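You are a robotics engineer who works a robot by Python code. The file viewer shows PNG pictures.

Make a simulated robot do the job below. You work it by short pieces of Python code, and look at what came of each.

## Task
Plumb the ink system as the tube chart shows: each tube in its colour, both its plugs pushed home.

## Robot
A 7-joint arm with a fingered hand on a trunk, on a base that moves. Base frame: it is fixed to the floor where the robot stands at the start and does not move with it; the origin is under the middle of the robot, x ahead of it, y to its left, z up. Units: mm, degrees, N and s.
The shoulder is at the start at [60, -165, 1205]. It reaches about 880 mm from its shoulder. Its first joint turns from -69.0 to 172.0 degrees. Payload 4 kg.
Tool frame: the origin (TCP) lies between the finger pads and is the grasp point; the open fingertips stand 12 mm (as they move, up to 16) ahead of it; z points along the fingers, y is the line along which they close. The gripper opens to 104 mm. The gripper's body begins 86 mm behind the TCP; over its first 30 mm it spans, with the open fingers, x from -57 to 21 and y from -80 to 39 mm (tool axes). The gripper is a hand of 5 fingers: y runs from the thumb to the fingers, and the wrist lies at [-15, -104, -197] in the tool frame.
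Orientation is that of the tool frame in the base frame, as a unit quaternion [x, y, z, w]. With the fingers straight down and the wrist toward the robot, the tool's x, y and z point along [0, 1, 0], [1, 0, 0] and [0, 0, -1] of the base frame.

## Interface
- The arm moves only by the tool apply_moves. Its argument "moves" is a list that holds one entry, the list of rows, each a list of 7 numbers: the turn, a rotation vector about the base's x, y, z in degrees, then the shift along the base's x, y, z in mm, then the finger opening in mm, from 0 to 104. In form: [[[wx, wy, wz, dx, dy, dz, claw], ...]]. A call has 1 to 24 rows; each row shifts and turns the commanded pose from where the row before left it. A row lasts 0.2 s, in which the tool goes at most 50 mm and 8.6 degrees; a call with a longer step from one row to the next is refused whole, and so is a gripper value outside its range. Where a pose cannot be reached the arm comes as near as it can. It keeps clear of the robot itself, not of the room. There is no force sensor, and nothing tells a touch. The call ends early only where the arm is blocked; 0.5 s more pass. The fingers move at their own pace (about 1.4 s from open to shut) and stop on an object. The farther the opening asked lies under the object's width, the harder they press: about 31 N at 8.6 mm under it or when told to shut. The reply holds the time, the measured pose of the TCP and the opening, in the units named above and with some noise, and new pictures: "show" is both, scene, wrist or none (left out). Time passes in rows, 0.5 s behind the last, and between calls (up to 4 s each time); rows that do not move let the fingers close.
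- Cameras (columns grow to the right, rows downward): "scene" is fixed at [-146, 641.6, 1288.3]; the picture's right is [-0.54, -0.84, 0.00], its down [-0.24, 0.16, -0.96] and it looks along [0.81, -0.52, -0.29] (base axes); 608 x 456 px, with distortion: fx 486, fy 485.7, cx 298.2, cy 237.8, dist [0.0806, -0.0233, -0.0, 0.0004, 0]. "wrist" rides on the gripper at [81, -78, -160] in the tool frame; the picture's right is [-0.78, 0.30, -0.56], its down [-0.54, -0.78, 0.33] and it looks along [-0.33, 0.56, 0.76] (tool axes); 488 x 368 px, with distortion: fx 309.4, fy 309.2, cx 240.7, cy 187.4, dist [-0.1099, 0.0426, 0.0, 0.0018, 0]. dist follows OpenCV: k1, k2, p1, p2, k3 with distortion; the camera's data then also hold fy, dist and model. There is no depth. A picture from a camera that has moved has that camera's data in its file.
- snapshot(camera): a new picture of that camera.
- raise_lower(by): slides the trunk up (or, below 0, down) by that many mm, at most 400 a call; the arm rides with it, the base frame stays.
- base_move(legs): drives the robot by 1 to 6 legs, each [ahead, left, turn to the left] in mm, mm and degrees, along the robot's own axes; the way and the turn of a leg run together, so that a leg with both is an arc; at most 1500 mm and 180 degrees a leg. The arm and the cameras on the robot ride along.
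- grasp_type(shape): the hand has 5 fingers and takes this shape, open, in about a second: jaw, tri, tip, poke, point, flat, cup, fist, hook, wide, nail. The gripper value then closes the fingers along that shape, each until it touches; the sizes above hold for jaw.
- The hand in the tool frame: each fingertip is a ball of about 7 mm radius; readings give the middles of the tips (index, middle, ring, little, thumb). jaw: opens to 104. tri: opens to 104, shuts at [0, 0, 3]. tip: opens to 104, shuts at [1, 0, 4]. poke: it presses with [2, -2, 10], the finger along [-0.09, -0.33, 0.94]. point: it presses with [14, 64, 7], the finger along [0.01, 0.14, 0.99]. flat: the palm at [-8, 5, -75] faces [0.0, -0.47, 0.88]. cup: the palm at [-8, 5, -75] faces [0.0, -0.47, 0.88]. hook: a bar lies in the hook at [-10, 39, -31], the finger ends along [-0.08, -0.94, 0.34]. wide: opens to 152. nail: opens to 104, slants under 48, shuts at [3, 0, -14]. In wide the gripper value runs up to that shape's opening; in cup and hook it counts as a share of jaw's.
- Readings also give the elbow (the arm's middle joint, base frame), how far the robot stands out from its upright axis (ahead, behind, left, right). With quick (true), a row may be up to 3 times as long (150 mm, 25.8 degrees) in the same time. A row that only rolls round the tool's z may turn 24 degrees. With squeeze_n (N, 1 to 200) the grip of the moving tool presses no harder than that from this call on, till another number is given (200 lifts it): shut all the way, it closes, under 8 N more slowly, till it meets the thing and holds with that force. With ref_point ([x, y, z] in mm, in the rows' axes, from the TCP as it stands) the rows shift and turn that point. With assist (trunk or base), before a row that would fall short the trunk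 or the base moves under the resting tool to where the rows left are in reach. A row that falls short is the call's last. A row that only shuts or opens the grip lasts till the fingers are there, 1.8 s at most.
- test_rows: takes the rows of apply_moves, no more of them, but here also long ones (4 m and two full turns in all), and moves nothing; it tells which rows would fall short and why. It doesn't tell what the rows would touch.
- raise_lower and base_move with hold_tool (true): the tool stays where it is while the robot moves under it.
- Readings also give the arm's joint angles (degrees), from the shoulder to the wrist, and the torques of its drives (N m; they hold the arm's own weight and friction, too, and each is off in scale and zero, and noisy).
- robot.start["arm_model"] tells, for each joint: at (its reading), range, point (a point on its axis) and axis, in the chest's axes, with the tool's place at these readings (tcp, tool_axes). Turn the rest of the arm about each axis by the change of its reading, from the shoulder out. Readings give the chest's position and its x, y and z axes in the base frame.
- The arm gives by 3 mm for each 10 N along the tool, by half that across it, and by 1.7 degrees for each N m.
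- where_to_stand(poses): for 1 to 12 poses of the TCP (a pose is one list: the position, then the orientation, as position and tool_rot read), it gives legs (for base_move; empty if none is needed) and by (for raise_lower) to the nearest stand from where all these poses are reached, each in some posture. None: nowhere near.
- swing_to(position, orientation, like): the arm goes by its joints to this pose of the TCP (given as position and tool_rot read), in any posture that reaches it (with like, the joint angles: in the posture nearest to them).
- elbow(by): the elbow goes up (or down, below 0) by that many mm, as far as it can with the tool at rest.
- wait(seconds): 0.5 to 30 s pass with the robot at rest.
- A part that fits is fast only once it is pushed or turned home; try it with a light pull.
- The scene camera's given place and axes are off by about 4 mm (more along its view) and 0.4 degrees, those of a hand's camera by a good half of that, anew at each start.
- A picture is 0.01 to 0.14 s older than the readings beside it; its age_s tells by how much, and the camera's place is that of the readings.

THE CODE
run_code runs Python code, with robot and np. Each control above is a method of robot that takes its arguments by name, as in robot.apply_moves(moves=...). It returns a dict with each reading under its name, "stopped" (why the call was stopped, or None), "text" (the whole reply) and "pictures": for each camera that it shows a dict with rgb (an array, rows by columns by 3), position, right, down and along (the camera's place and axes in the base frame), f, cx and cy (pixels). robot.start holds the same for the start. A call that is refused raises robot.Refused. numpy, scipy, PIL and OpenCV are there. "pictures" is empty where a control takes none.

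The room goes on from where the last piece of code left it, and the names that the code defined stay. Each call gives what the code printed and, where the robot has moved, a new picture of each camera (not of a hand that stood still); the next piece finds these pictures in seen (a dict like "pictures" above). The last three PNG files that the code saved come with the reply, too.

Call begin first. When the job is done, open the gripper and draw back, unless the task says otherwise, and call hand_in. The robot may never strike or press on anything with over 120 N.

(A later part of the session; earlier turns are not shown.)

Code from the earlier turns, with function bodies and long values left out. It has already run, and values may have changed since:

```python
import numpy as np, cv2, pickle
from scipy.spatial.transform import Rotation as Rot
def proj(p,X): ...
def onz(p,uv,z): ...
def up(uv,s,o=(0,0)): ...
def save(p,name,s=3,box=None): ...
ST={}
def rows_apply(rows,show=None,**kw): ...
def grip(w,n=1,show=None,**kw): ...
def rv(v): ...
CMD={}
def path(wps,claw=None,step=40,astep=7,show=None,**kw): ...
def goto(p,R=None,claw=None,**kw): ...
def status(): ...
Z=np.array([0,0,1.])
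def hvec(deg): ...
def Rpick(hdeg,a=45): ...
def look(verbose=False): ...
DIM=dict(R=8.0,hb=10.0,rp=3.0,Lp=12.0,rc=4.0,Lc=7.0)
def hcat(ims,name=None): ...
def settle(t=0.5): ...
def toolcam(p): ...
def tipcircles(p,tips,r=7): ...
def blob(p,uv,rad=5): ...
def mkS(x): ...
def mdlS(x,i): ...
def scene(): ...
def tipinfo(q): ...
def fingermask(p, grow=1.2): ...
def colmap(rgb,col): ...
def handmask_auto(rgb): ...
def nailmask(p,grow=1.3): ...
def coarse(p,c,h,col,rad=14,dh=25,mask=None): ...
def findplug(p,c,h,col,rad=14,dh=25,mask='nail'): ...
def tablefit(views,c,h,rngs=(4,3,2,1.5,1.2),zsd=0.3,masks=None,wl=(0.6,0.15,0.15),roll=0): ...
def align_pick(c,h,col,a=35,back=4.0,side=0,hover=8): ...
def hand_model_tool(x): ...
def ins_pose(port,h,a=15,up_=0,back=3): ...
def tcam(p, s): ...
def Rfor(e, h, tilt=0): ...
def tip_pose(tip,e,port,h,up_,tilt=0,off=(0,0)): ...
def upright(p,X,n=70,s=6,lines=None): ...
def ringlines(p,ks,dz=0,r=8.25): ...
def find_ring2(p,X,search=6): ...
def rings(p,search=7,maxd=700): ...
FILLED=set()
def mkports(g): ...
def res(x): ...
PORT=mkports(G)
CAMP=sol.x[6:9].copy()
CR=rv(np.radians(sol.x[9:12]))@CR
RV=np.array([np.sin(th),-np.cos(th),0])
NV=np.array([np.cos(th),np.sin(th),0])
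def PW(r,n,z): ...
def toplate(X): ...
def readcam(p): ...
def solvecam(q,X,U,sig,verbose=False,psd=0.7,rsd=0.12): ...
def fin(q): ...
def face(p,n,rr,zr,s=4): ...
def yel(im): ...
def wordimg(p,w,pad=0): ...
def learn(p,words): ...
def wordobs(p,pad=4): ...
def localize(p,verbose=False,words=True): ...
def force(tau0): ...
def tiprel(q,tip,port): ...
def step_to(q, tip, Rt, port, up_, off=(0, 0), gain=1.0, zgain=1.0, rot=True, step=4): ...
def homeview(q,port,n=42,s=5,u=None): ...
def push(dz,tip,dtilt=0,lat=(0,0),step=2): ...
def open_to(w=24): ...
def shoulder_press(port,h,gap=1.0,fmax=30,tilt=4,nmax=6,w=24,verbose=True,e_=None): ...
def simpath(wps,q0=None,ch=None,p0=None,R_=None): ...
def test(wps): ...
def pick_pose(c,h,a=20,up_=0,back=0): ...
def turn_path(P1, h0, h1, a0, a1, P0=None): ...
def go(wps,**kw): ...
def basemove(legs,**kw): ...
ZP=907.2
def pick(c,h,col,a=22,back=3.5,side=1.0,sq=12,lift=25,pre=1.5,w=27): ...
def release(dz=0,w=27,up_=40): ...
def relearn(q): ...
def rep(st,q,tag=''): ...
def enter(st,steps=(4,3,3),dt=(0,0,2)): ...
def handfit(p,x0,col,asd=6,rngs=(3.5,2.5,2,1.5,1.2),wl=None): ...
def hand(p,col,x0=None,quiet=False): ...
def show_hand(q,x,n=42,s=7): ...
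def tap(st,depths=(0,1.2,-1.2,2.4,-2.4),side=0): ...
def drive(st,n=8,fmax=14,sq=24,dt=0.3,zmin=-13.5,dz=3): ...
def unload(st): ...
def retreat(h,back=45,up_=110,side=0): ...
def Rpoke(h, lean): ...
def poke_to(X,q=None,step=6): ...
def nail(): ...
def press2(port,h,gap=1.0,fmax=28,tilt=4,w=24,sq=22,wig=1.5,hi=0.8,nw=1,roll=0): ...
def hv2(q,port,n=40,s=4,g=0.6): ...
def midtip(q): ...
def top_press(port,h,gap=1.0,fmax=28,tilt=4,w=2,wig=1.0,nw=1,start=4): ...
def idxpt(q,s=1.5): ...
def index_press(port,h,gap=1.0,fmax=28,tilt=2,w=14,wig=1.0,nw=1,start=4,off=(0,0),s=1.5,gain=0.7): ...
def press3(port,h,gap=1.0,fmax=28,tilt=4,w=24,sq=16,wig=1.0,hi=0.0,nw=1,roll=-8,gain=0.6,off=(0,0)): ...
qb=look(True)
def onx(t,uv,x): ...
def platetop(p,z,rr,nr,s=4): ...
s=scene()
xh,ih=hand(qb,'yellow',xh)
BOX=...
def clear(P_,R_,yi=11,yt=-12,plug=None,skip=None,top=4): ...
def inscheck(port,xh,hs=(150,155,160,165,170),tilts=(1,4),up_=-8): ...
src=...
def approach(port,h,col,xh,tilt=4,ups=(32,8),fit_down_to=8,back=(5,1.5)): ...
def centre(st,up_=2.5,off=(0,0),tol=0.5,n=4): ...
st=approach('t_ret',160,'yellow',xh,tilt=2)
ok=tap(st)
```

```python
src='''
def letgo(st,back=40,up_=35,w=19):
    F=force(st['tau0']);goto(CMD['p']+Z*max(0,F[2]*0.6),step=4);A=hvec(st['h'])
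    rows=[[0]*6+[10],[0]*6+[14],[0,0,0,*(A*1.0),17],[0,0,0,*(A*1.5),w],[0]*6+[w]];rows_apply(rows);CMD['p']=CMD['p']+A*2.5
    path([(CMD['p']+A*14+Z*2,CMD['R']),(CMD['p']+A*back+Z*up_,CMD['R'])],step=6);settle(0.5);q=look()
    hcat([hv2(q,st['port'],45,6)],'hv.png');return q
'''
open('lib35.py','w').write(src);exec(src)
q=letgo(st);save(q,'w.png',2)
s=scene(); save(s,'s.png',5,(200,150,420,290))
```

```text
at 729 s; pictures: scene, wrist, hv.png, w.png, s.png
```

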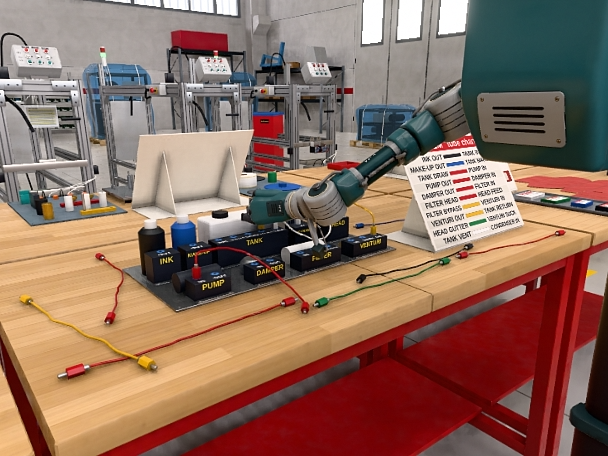

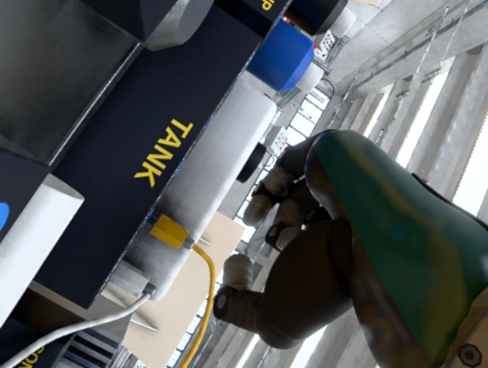

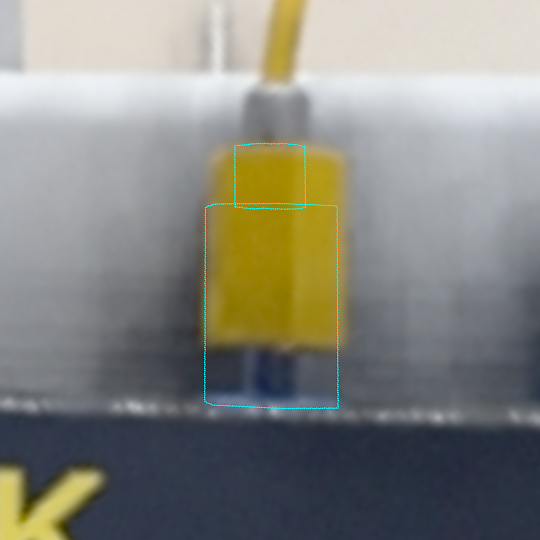

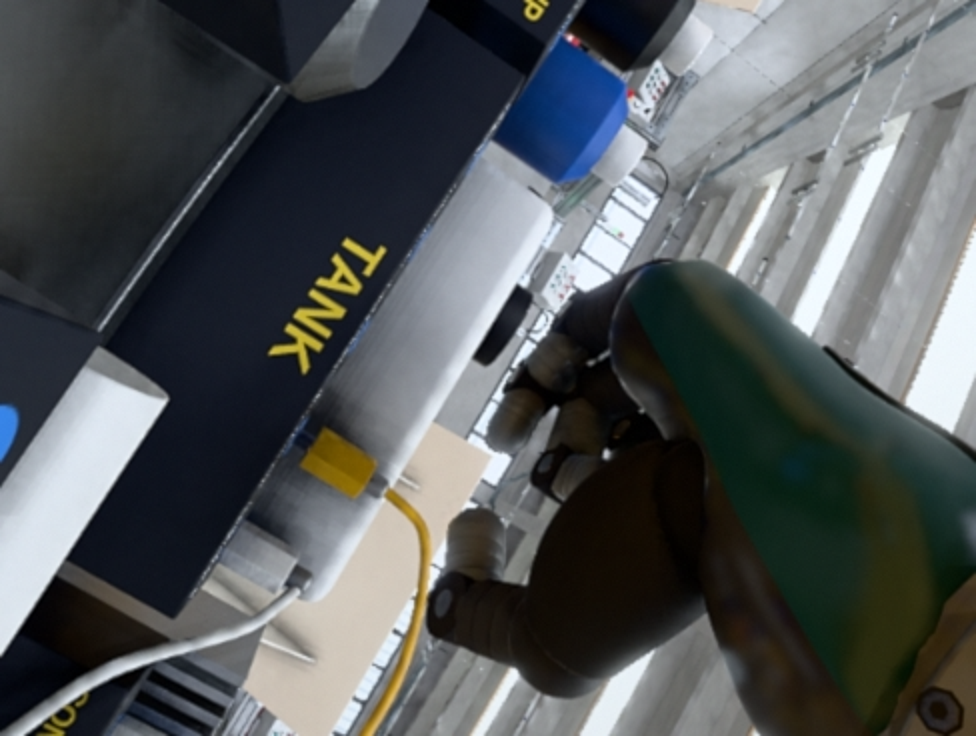

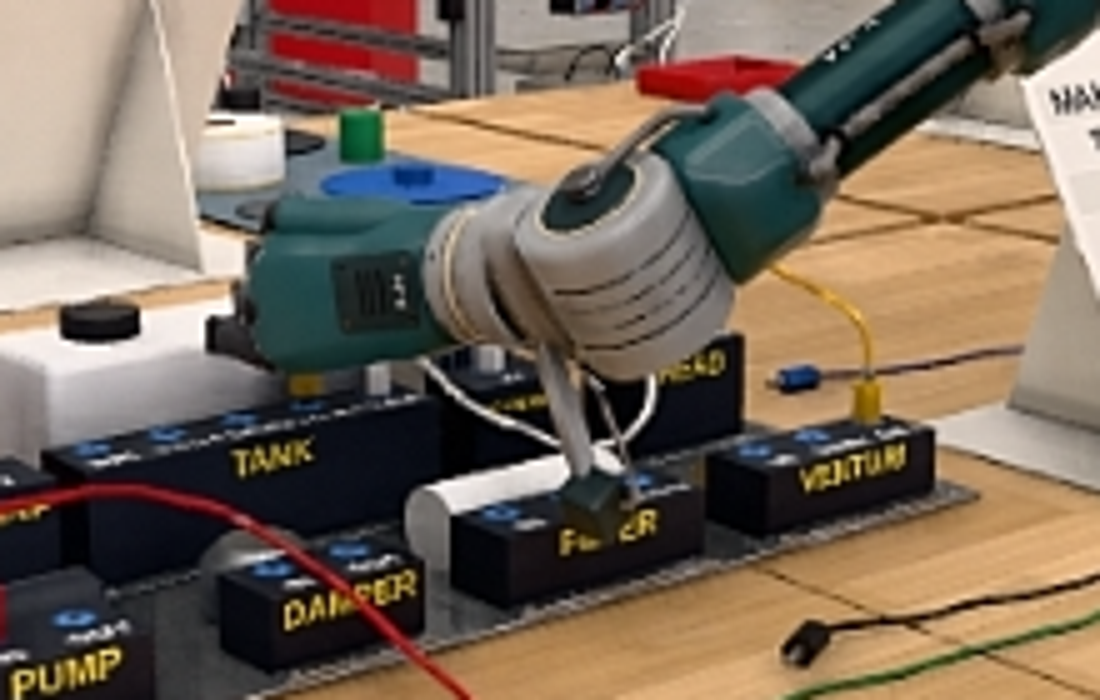

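```python
src=open('lib32.py').read()
src=src.replace("gain=0.6,off=(0,0)):","gain=0.6,off=(0,0),ff=0.10):")
src=src.replace("goto(CMD['p']+lat(q)*gain-Z*min(6,max(2.5,(fmax-F[2])*0.55)),step=2.5)","dz=min(6,max(2.5,(fmax-F[2])*0.55));goto(CMD['p']+lat(q)*gain-Z*dz-Wd*ff*dz/0.75,step=2.5)")
src=src.replace("    def down(q,F):","    Wd=Rt@np.array([15,104,183.]);Wd[2]=0;Wd/=np.linalg.norm(Wd)\n    def down(q,F):")
src=src.replace("    q=look();d=P_-q['TP'];wv=","    if ST['claw']!=w: grip(w,3)\n    q=look();d=P_-q['TP'];wv=")
src=src.replace("rows_apply([[0]*6+[x] for x in (18,12,6,0,0,0)]","rows_apply([[0]*6+[x] for x in (min(w,18),12,6,0,0,0)]")
src=src.replace("open_to(w);","rows_apply([[0]*6+[min(x,w)] for x in (10,16,21,w,w)]);")
open('lib32.py','w').write(src);exec(src)
q=press3('t_ret',167,6.5,w=16,tilt=4)
```

```text
shut idx [-6.32  2.48 35.94] thb [ 9.06 -2.62 36.17] F [-2.31 -1.29  2.14] nw 3 cmd [0. 0.]
   dz -6.0 idx [-6.53  2.43 33.98] thb [ 8.74 -3.82 35.26] F [-0.3  -0.08  9.1 ] nw 3 cmd [-0.61 -0.73]
   dz -12.0 idx [-7.42  1.8  28.9 ] thb [ 7.85 -4.45 30.19] F [3.85 1.6  7.86] nw 3 cmd [-1.05 -1.08]
   dz -18.0 idx [-7.56  1.82 28.49] thb [ 8.26 -3.69 30.98] F [-0.45 -0.14 17.3 ] nw 3 cmd [-0.97 -1.06]
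   dz -23.9 idx [-7.85  2.01 28.01] thb [ 7.97 -3.54 30.41] F [ 1.52  0.2  26.36] nw 3 cmd [-0.97 -1.25]
   wiggled idx [-8.13  2.   28.03] thb [ 6.58 -3.54 30.81] F [-0.44 -0.92 27.13] nw 3 cmd [-1.  -0.8]
at 747 s; pictures: scene, wrist, prs.png, hv.png
```

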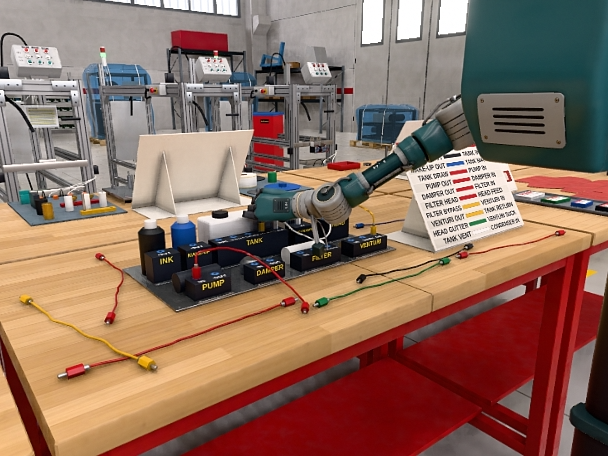

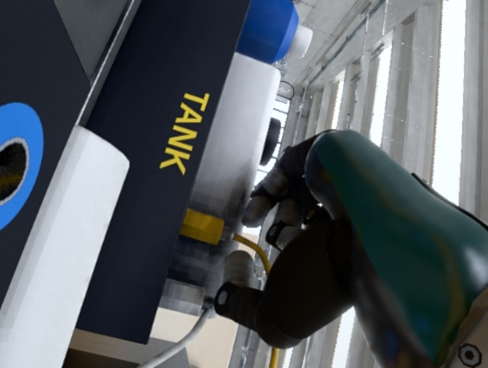

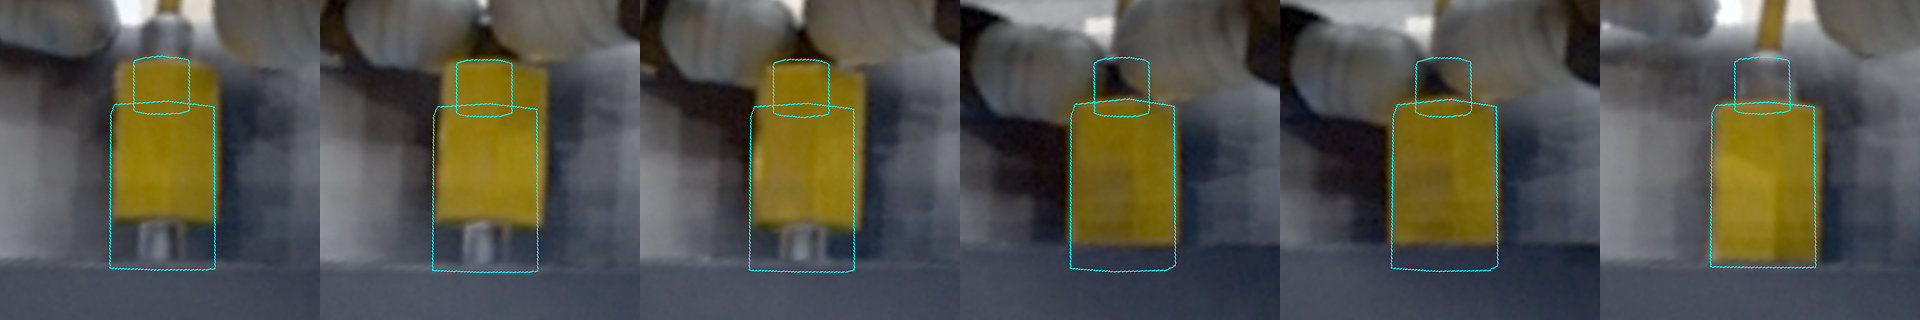

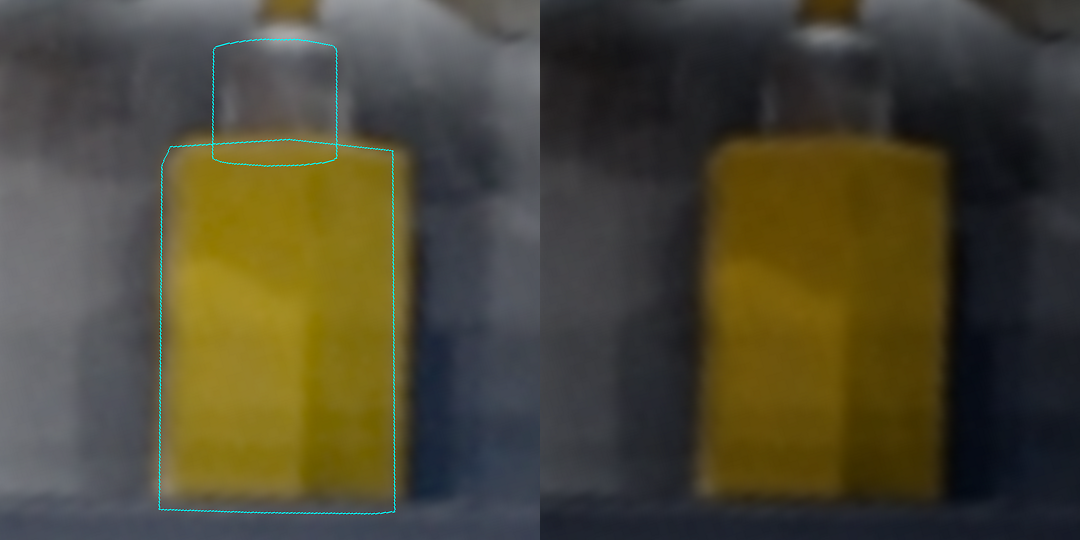

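```python
FILLED.add('t_ret')
retreat(167,70,side=15);grip(27,3)
q=look(True);save(q,'w0.png',2)
P0=np.array([660,0,1100.])
wps=[(P0,Rpick(165,22))]
Ph,Rh=pick_pose([583,-238],275,22,24,3.5)
P1=np.array([580,-150,1040.])
wps+=turn_path(P1,165,275,22,22,P0)+[(Ph+Z*60,Rh),(Ph,Rh)]
print(simpath(wps));print(test(wps))
go(wps,step=35,astep=8);settle(0.5)
q=look(True);save(q,'w.png',2);status()
s=scene(); save(s,'s.png',4,(220,140,500,340))
```

```text
rings ['mu_out', 't_ink', 't_mu', 't_draw'] words {'TANK': 1, 'MAKEUP': 2} corr [-0.63 -0.7   0.52 -0.03  0.08 -0.  ] res 0.19 sd [0.43 0.21 0.22]
(True, array([  81.,   33., -124.,   81.,  100.,  -91., -132.]), 13, 'elbow z', 1298)
every row is in reach
pos [583.8, -237.7, 913.6] err [ 0.66 -0.34 -3.01] [ 0.05 -0.02 -0.45] q [79.8, 33.1, -122.9, 79.5, 99.8, -91.4, -131.6] open 26.5 base [157.1, 21.4, -0.3] chest [160.5, 19.3, 1358.6]
at 762 s; pictures: scene, wrist, w0.png, w.png, s.png
```

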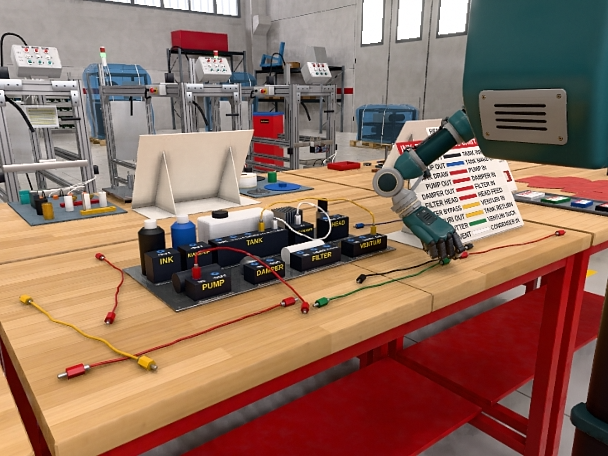

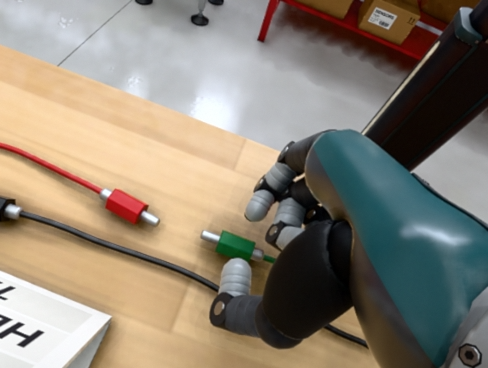

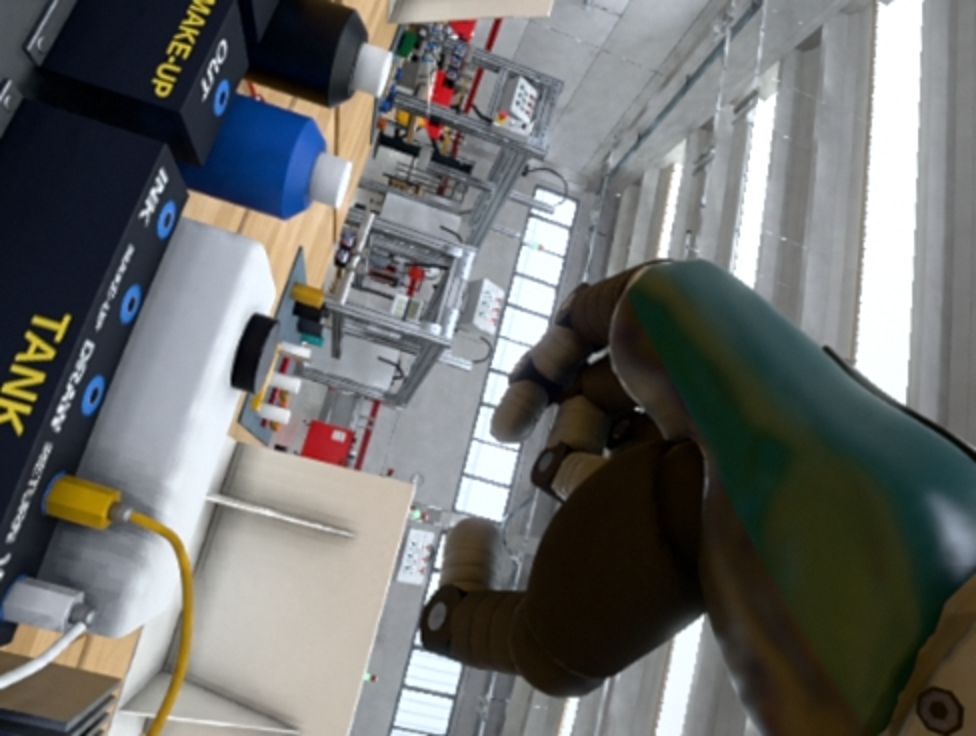

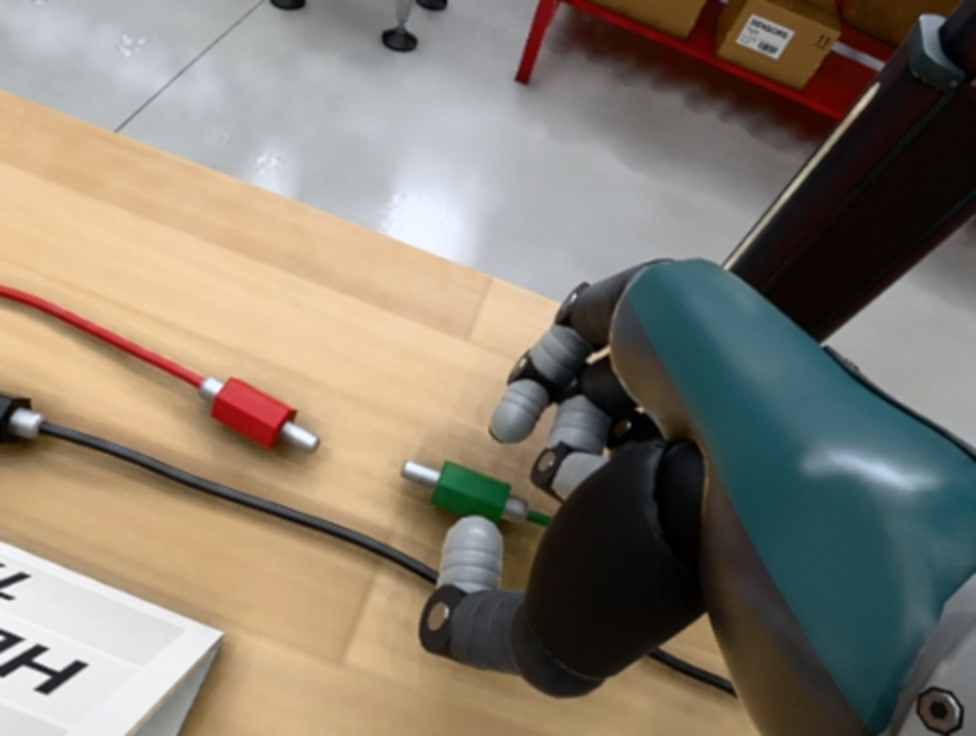

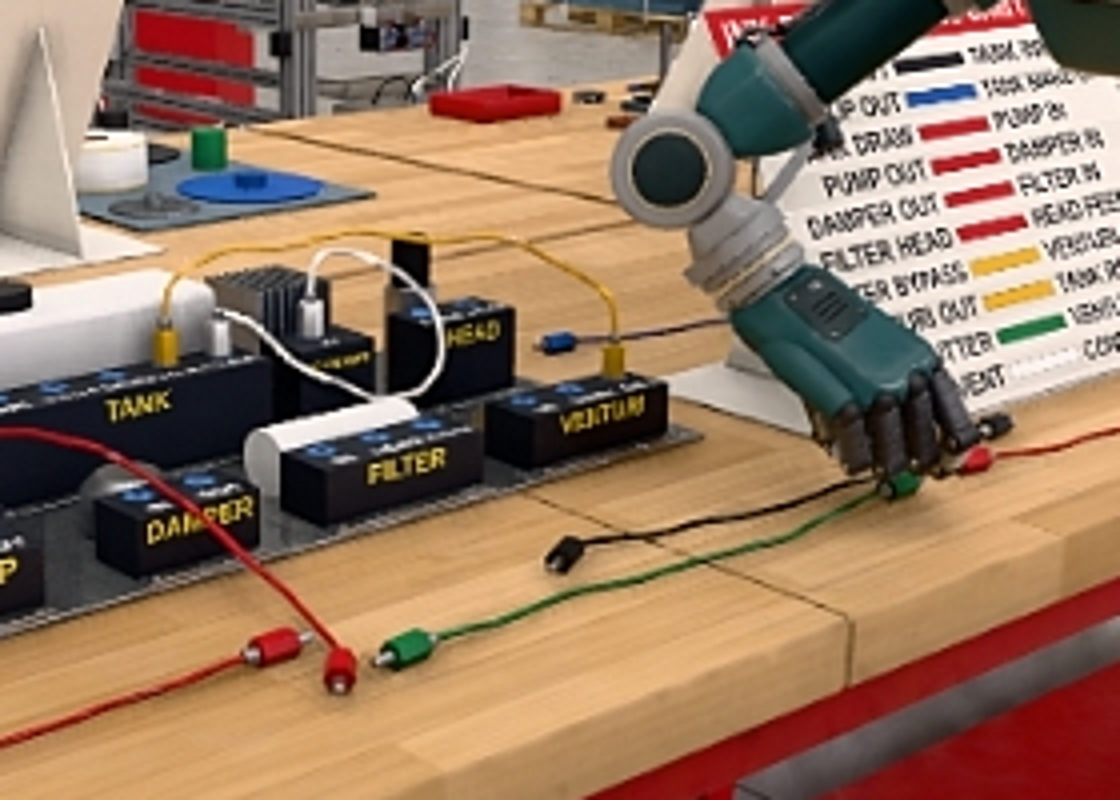

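```python
xh,ih,h=pick(np.array([583,-238,ZP]),275,'green',a=22);status()
```

```text
plug [ 580.98 -237.68  904.88  274.01   -0.02    3.57] coarse [ 582.09 -237.68] 274 score 0.66 n 131 med 0.10 rings 0
 plug [ 582.96 -237.41  907.13  274.31   -0.06    3.35] coarse [ 583.04 -237.52] 274.00657129315425 score 0.72 n 141 med 0.09 rings 0
 down: e [ 0.72  0.15 -1.79] F [ 0.48 -0.02  6.2 ]
 shut: open 12.1 idx [  3.1  12.5 -14.1] thb [  2.9 -12.4 -16.1] dist 25.0
<string>:25: RuntimeWarning: overflow encountered in cast
 lifted: open 10.3 idx [  4.6  12.4 -12.5] thb [  2.9 -12.4 -16.1] dist 25.1
 hand: c [ 6.16 -0.12 -9.48] ang [20.84  2.58  3.47] s 0.991 tip [27.12  0.89 -1.5 ] near [ -0.26 -10.57] ymid 0.0 n 104 med 0.10 cost 18
pos [581.3, -235.9, 916.6] err [ 1.5   1.61 -0.24] [-0.08  0.02 -0.44] q [81.1, 33.3, -123.9, 81.1, 100.7, -91.3, -130.7] open 10.3 base [157.1, 21.4, -0.3] chest [161.9, 20.0, 1355.1]
at 768 s; pictures: scene, wrist, pick.png
```

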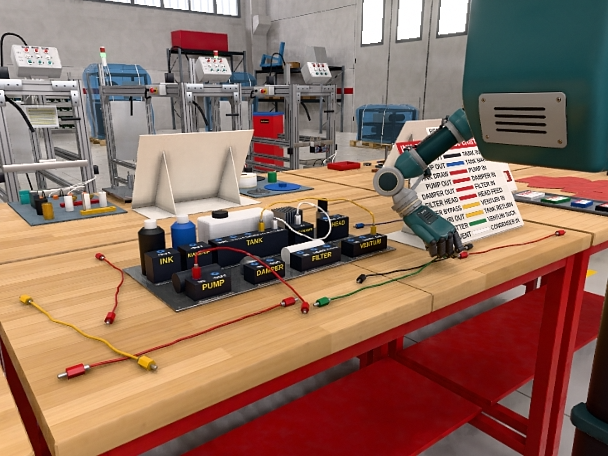

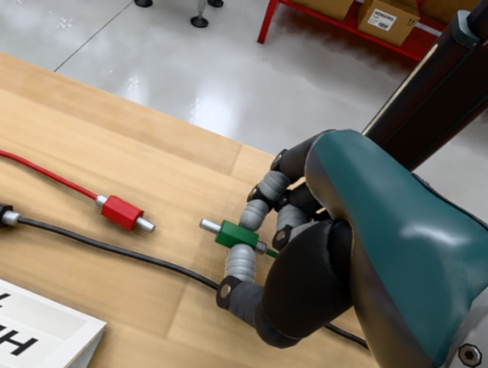

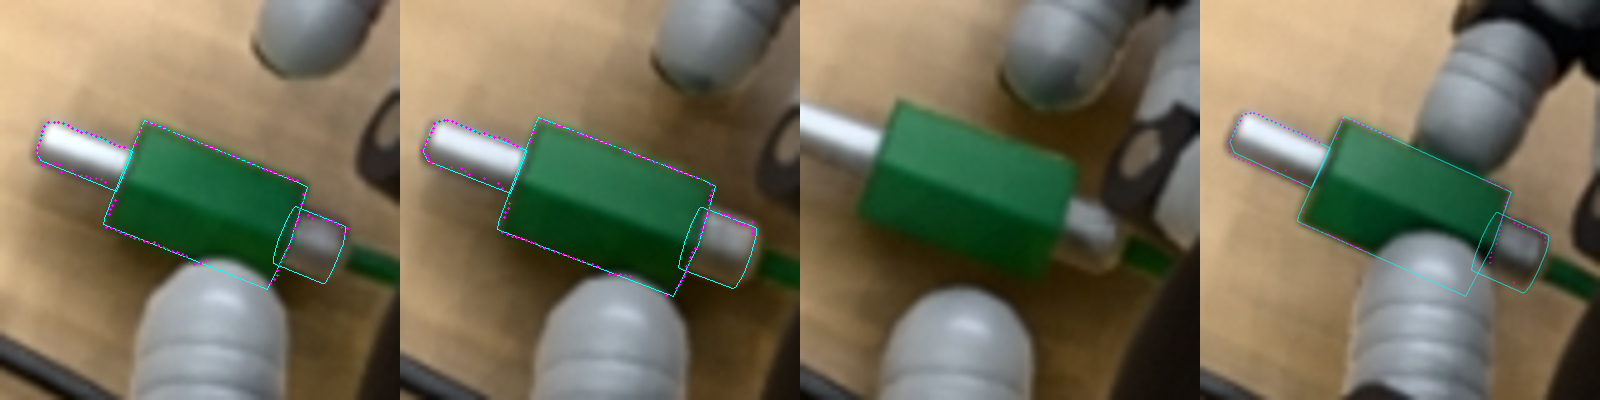

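```python
grip(0,2,squeeze_n=18)
e=ih['e'];hI=158;port='v_suck'
P0=np.array([570,-190,970.])
wps=[(CMD['p']+Z*20,CMD['R']),(P0,CMD['R'])]+turn_path([580,-130,990],h,hI,22,22,P0)
Rt=Rfor(e,hI,10);Pt=PORT[port]+hvec(hI)*75;Pt[2]=1010
wps+=[(np.array([600,-140,1010.]),Rt),(Pt,Rt)]
print(simpath(wps));print(test(wps))
go(wps,step=25,astep=6)
q=look(True);xh,ih=hand(q,'green',xh);show_hand(q,xh).save('h.png');status()
inscheck(port,xh,hs=(150,155,160,165),tilts=(4,))
s=scene(); save(s,'s.png',4,(220,140,500,340))
```

```text
(True, array([  68.,   55., -109.,  121.,  -18.,  -50.,   28.]), 10, 'elbow z', 1268)
every row is in reach
rings ['t_mu', 't_draw', 'f_in', 'f_head', 'f_byp', 'v_in', 'v_suck'] words {} corr [ 0.74 -0.89  1.03 -0.    0.07  0.08] res 0.23 sd [0.25 0.12 0.12]
 hand: c [ 6.58 -0.16 -9.08] ang [23.94  7.1   6.55] s 1.015 tip [27.42  2.68  0.18] near [ -0.61 -10.53] ymid 0.2 n 112 med 0.13 cost 28
pos [690.8, -102.4, 1010.1] err [1.95 3.51 0.1 ] [ 0.77 -0.51 -0.05] q [62.9, 55.3, -103.8, 120.4, -18.2, -49.8, 25.6] open 9.2 base [157.1, 21.4, -0.3] chest [160.4, 19.2, 1356.9]
150 4 cam [ 428. -178.  970.] [(11.3, 'itip', 'VENTURI'), (12.4, 'iDIP', 'VENTURI'), (14.6, 'tmid', 'v_out'), (14.6, 'ttip', 'VENTURI')]
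155 4 cam [ 444. -180.  970.] [(11.3, 'itip', 'VENTURI'), (12.4, 'iDIP', 'VENTURI'), (12.5, 'tmid', 'v_out'), (14.0, 'tIP', 'v_out')]
160 4 cam [ 460. -181.  970.] [(10.4, 'tmid', 'v_out'), (11.1, 'tIP', 'v_out'), (11.3, 'itip', 'VENTURI'), (12.4, 'iDIP', 'VENTURI')]
165 4 cam [ 476. -180.  970.] [(8.3, 'tIP', 'v_out'), (8.5, 'tmid', 'v_out'), (11.3, 'itip', 'VENTURI'), (12.4, 'iDIP', 'VENTURI')]
at 778 s; pictures: scene, wrist, h.png, s.png
```

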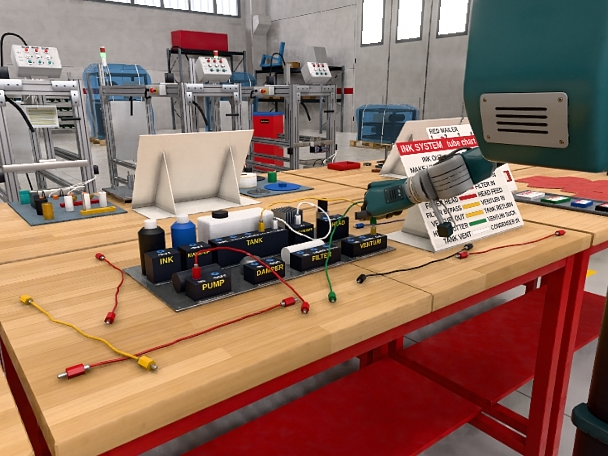

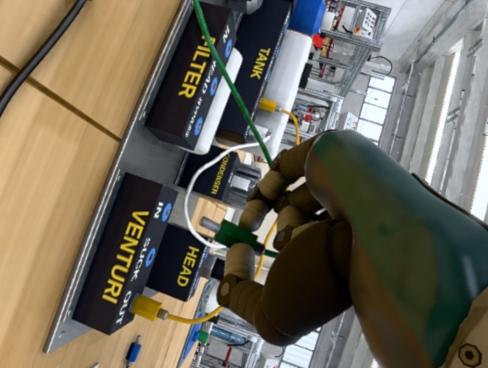

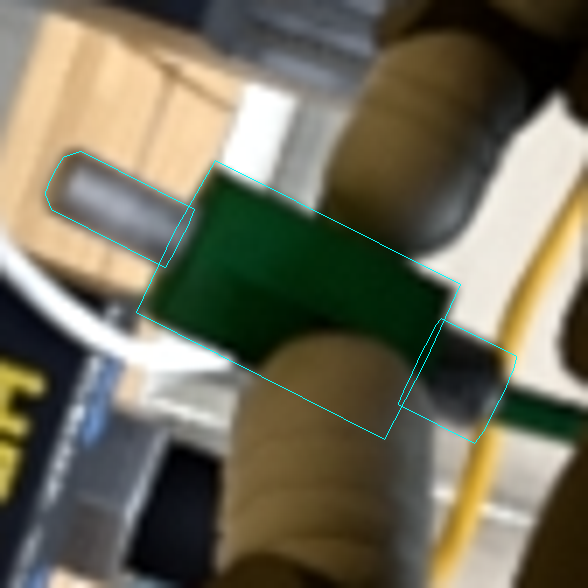

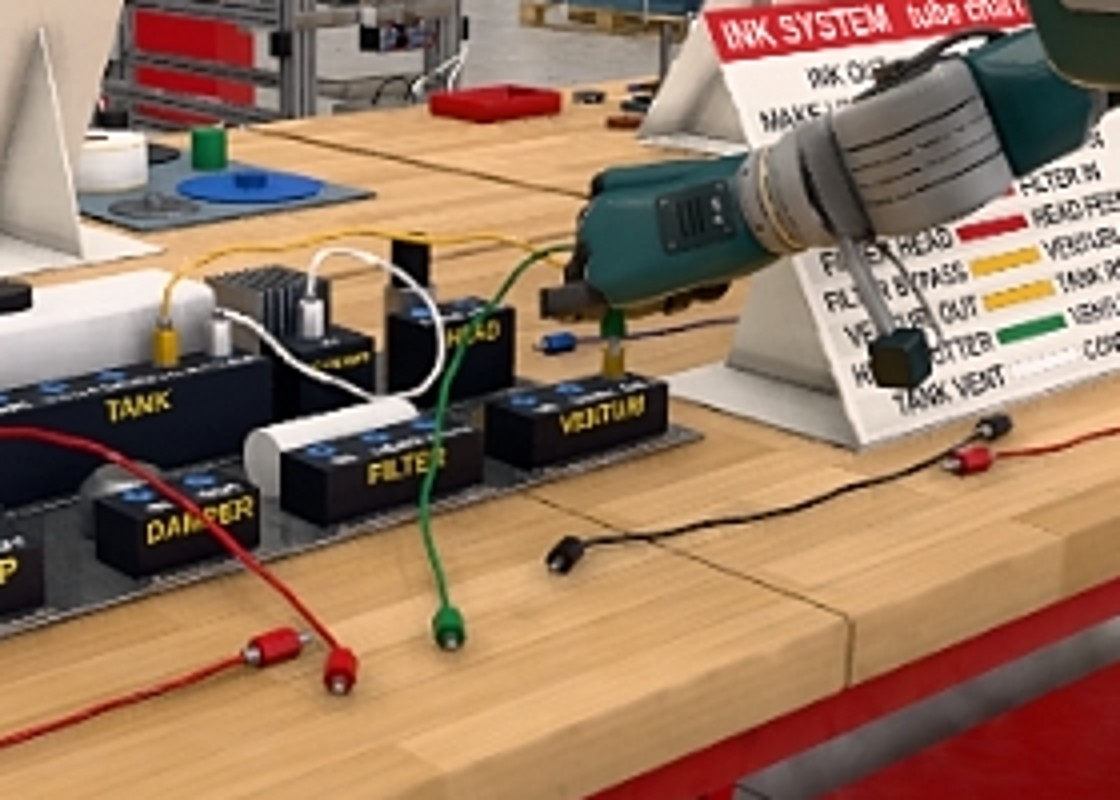

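```python
st=approach('v_suck',157,'green',xh,tilt=2,back=(2,0))
ok=tap(st);print(ok)
if ok: drive(st,dt=0.2,fmax=12)
```

```text
hand: c [ 7.81 -0.19 -9.21] ang [15.56  5.98  1.11] s 0.997 tip [29.43  2.16 -3.19] near [ -0.68 -10.47] ymid 0.4 n 96 med 0.06 cost 14
 up 32 tip [ 0.23 -5.31 30.71] lean r,n [3.8 9.8] nr 5 nw 8 corr [-0.09  0.23 -0.22] cam [ 451.21 -183.01 1004.01]
 hand: c [ 7.67 -0.59 -9.51] ang [12.35  2.22  2.57] s 0.988 tip [29.51  0.27 -4.73] near [ -0.77 -10.47] ymid 0.3 n 102 med 0.05 cost 10
 up 8 tip [ 0.17 -3.05  9.72] lean r,n [-0.9  6.4] nr 0 nw 9 corr [ 0.14  0.08 -0.73] cam [ 451.88 -181.38  956.87]
 clear [(12.8, 'tmid', 'v_out'), (13.5, 'iDIP', 'VENTURI'), (13.5, 'itip', 'VENTURI'), (13.6, 'tIP', 'v_out')]
  centre tip [0.96 0.43 3.23] F [-0. -0. -0.] nw 8 nr 0 cam z 950.4 dist 24.3
  centre tip [0.07 0.3  2.45] F [-0. -0. -0.] nw 8 nr 0 cam z 949.6 dist 24.3
  tap 0.0 tip [-0.64  0.75 -2.79] F [-1.55 -0.94  3.15] nw 8 nr 0 cam z 944.3 dist 23.6
True
  push tip [-0.12  0.68 -3.86] F [ 0.79 -0.78  3.97] nw 8 nr 0 cam z 943.1 dist 23.6
  push tip [-0.35  1.03 -4.79] F [-2.11 -1.48  9.34] nw 8 nr 0 cam z 941.8 dist 24.4
  push tip [-0.95  1.54 -6.45] F [-2.07 -1.04 11.72] nw 8 nr 0 cam z 941.6 dist 24.0
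  push tip [-1.68  1.36 -7.97] F [ 0.13 -0.48 13.18] nw 8 nr 0 cam z 940.2 dist 23.4
at 791 s; pictures: scene, wrist, app.png, ent.png, drv.png
```

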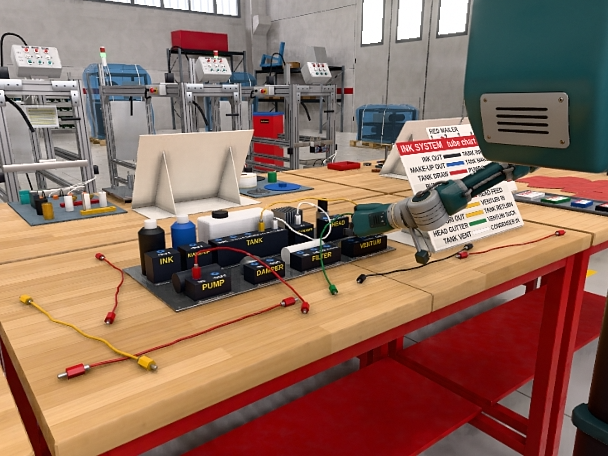

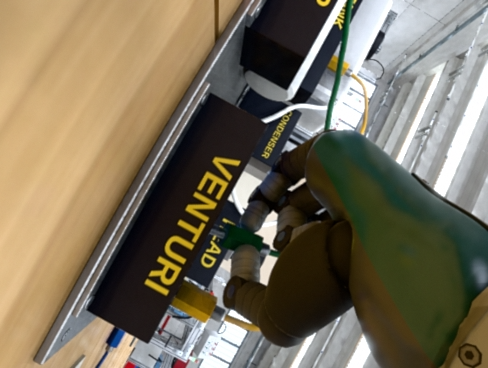

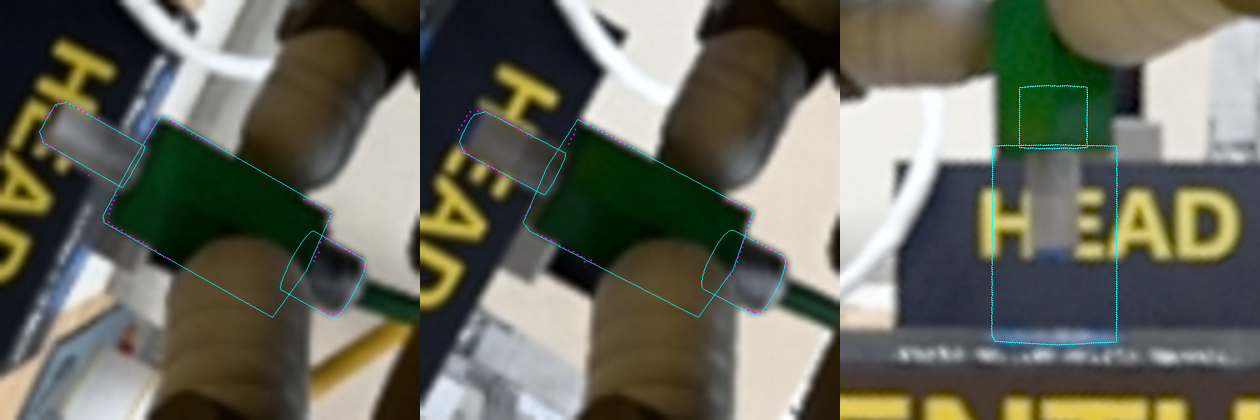

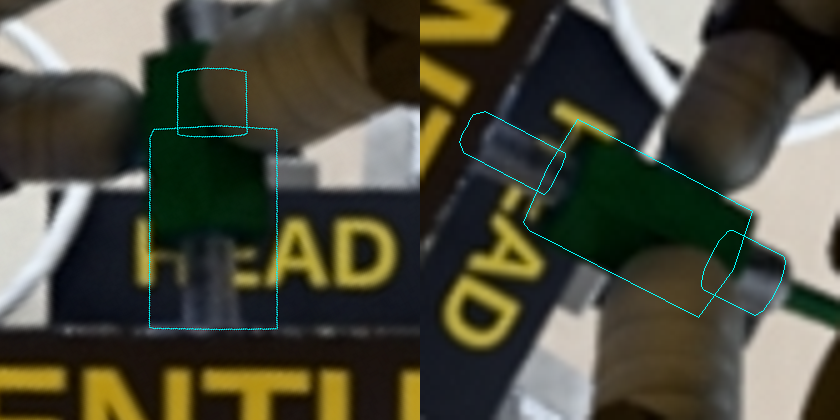

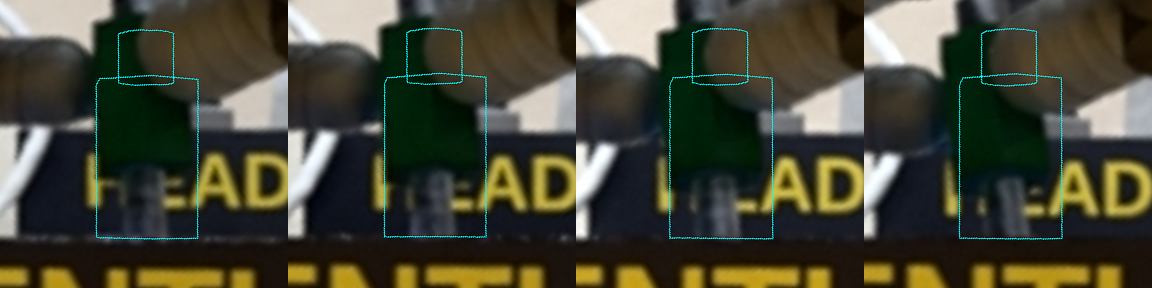

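```python
src='''
def pinchpt(q,st=None):
    m=(q['tips'][0]+q['tips'][4])/2
    return q['TP']+q['TR']@np.array([3.3,0.6*m[1]-0.4,-10.5])
def drive(st,n=8,fmax=12,sq=24,zmin=12,dz=2.5,ff=0.10,gain=0.6,wig=0.0):
    if st.get('sq')!=sq: grip(0,3,squeeze_n=sq);st['sq']=sq
    ims=[];port=st['port'];q=look()
    Wd=CMD['R']@np.array([15,104,183.]);Wd[2]=0;Wd/=np.linalg.norm(Wd)
    rel=lambda q: pinchpt(q)-PORT[port]
    def rp(tag,q):
        F=force(st['tau0']);print('  ',tag,'pinch',toplate(pinchpt(q))-toplate(PORT[port]),'F',F,'nw',q['nw'],'cam z %.1f'%q['position'][2],'dist %.1f'%np.linalg.norm(q['tips'][0]-q['tips'][4]));return F
    F=rp('start',q)
    for i in range(2):
        if np.linalg.norm(rel(q)[:2])<1.0: break
        goto(CMD['p']-rel(q)*[1,1,0]*0.85,step=1.5);q=look();F=rp('upright',q)
    ims.append(hv2(q,port))
    for i in range(n):
        c=CMD['p']-rel(q)*[1,1,0]*gain-Z*dz-Wd*ff*dz/0.75*(F[2]>2)
        goto(c,step=2);q=look();F=rp('push',q);ims.append(hv2(q,port))
        if F[2]>fmax or rel(q)[2]<zmin: break
    st['q']=q;hcat(ims[:1]+ims[1:][-5:],'drv.png');return F
'''
open('lib36.py','w').write(src);exec(src)
goto(CMD['p']+Z*6,step=3);st['sq']=24
drive(st)
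```

```text
start pinch [-1.54  3.93 19.36] F [1.28 0.53 4.58] nw 8 cam z 942.2 dist 23.3
   upright pinch [-0.3   1.48 19.74] F [3.25 0.9  2.3 ] nw 8 cam z 942.3 dist 23.4
   upright pinch [ 0.12  0.92 19.77] F [4.03 0.92 2.23] nw 8 cam z 942.1 dist 23.4
   push pinch [ 0.32  0.79 19.24] F [3.17 0.39 7.39] nw 8 cam z 940.8 dist 23.3
   push pinch [ 0.11  0.24 18.09] F [4.32 0.63 8.89] nw 8 cam z 939.5 dist 23.1
   push pinch [-0.01 -0.1  16.77] F [ 4.05 -0.01 10.98] nw 8 cam z 937.9 dist 22.7
   push pinch [-0.15 -0.21 12.52] F [2.42 0.84 9.54] nw 8 cam z 934.0 dist 21.9
   push pinch [-0.27 -0.35 12.3 ] F [ 2.7   0.38 12.75] nw 8 cam z 933.4 dist 21.9
at 796 s; pictures: scene, wrist, drv.png
```

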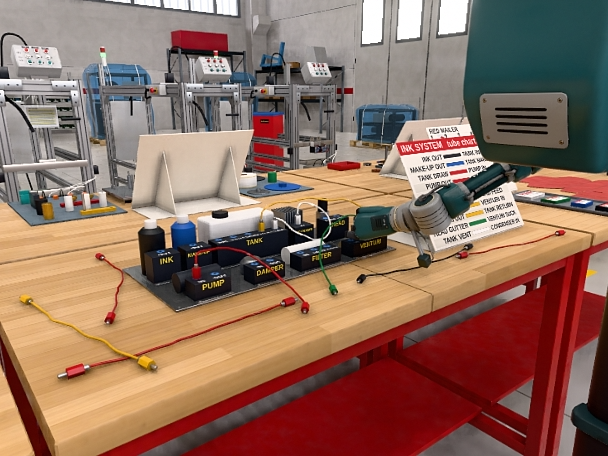

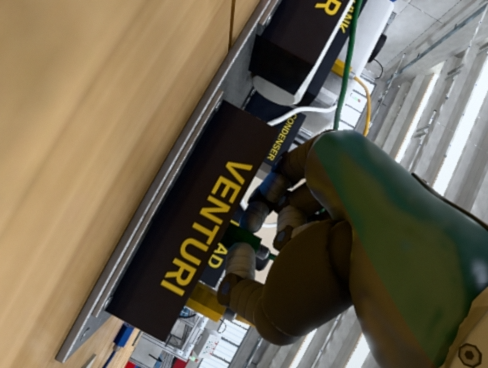

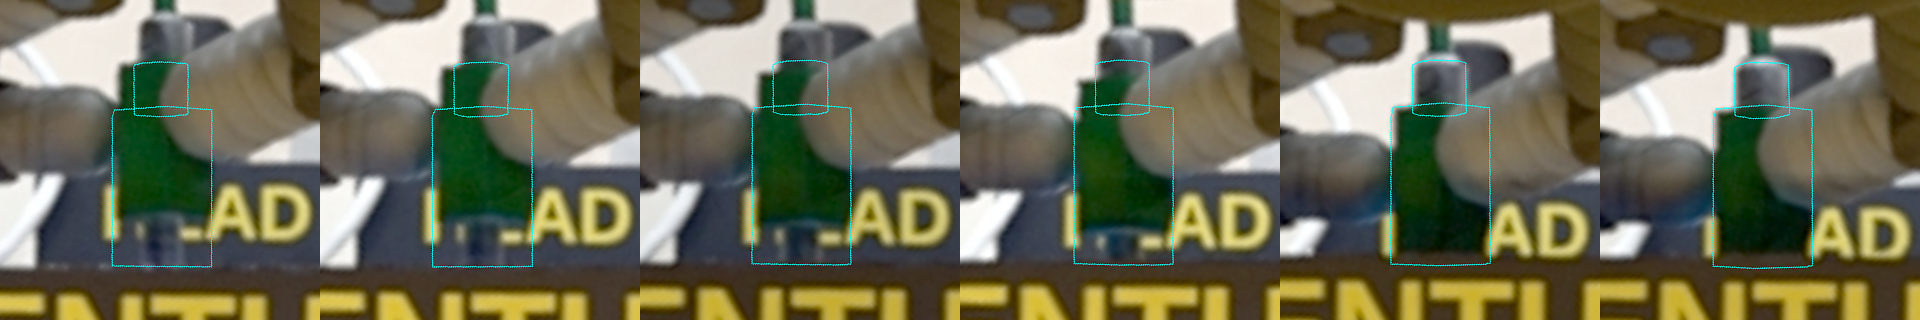

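```python
drive(st,n=2,fmax=15,zmin=9)
src='''
def letgo(st,back=40,up_=35,w=19):
    F=force(st['tau0']);goto(CMD['p']+Z*max(0,F[2]*0.6),step=4);A=hvec(st['h'])
    rows=[[0]*6+[10],[0]*6+[14],[0,0,0,*(A*1.0),17],[0,0,0,*(A*1.5),w],[0]*6+[w]];rows_apply(rows);CMD['p']=CMD['p']+A*2.5
    path([(CMD['p']+A*14+Z*2,CMD['R']),(CMD['p']+A*back+Z*up_,CMD['R'])],step=6);settle(0.5);q=look()
    hcat([hv2(q,st['port'],26,10),upright(q,PORT[st['port']]+Z*16,26,10,[])],'hv.png');return q
'''
open('lib35.py','w').write(src);exec(src)
q=letgo(st,30,28)
s=scene(); save(s,'s.png',4,(220,140,500,340))
```

```text
start pinch [-0.27 -0.35 12.3 ] F [ 2.7   0.38 12.75] nw 8 cam z 933.4 dist 21.9
   push pinch [-0.66 -0.48 11.55] F [ 2.54 -0.22 16.32] nw 7 cam z 932.0 dist 23.2
at 802 s; pictures: scene, wrist, drv.png, hv.png, s.png
```

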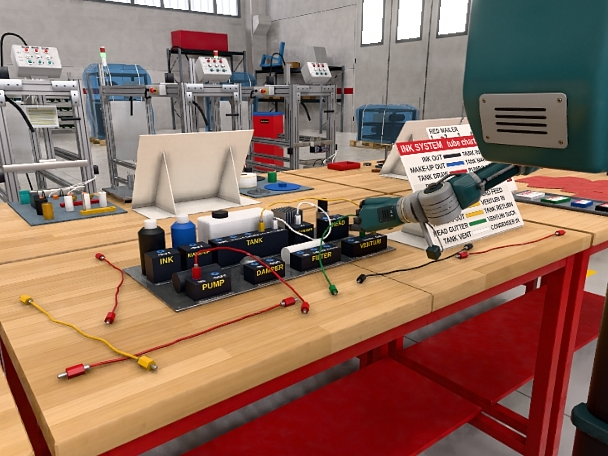

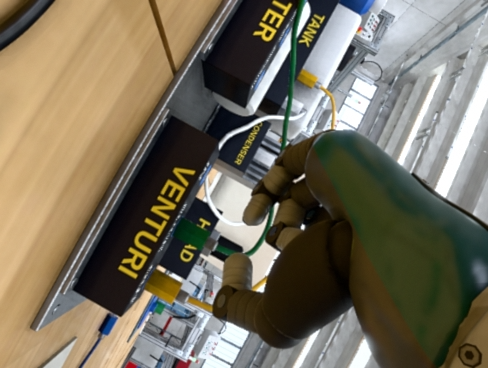

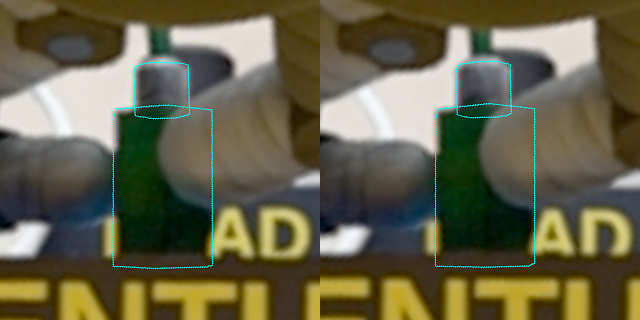

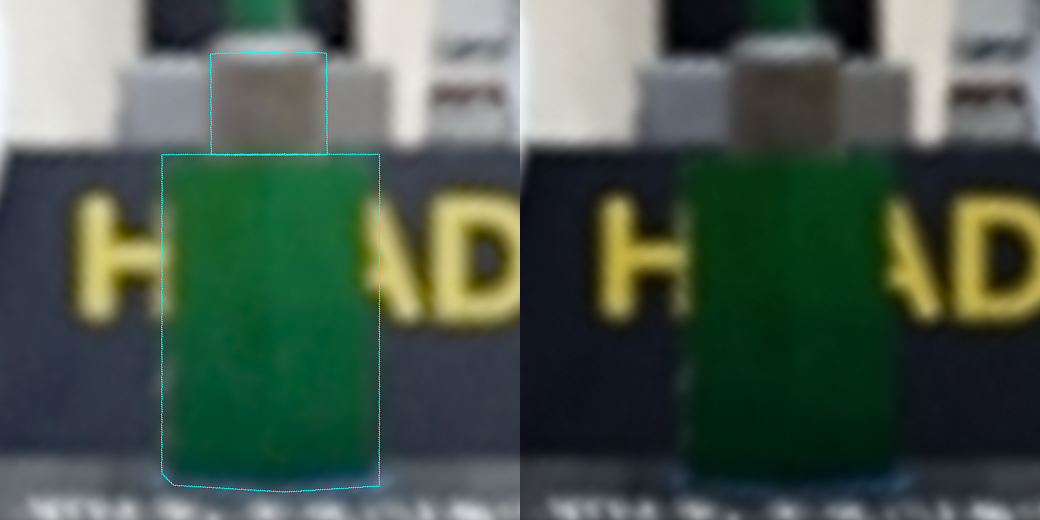

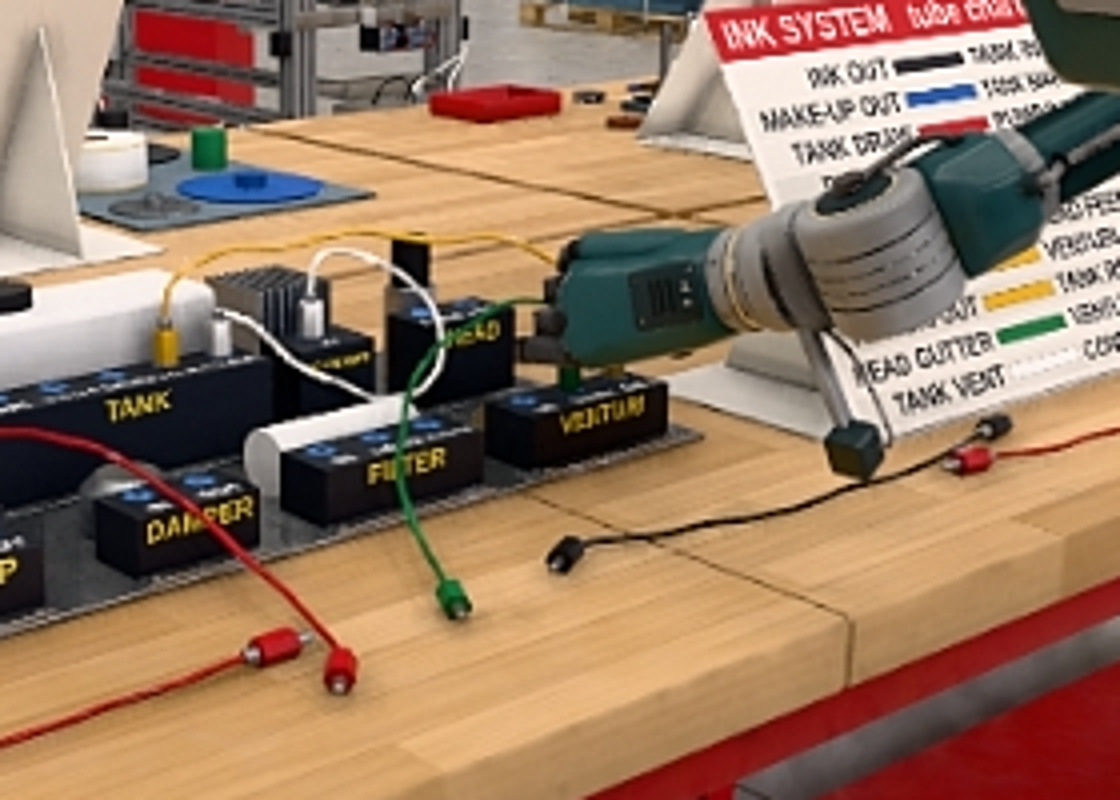

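```python
FILLED.add('v_suck')
src='''
def away(h,back=35,up_=100):
    A=hvec(h);path([(CMD['p']+A*back+Z*10,CMD['R']),(CMD['p']+A*(back+10)+Z*up_,CMD['R'])],step=20);grip(27,2)
def sceneplug(s,uvc,uvt,k=4,o=(220,140)):
    c=onz(s,up(uvc,k,o),ZP);t=onz(s,up(uvt,k,o),ZP);h=np.degrees(np.arctan2(*(t-c)[[1,0]]))%360;print('scene plug',c,h);return c,h
'''
open('lib37.py','w').write(src);exec(src)
away(157)
s=scene(); save(s,'s.png',4,(220,140,500,340))
c,h,info=findplug(s,onz(s,up((453,598),4,(220,140)),ZP),160,'green',rad=25,dh=35,mask=None)
Ph,Rh=pick_pose(c,h,22,30,3.5)
wps=[(Ph+Z*130,Rh),(Ph,Rh)];print(simpath(wps));go(wps,step=35,astep=8);settle(0.5)
q=look(True);save(q,'w.png',2);status()
```

```text
Traceback (most recent call last):
  File "code135", line 12, in <module>
    c,h,info=findplug(s,onz(s,up((453,598),4,(220,140)),ZP),160,'green',rad=25,dh=35,mask=None)
             ~~~~~~~~^^^^^^^^^^^^^^^^^^^^^^^^^^^^^^^^^^^^^^^^^^^^^^^^^^^^^^^^^^^^^^^^^^^^^^^^^^
KeyError: 'nr'
at 805 s; pictures: scene, wrist, s.png
```

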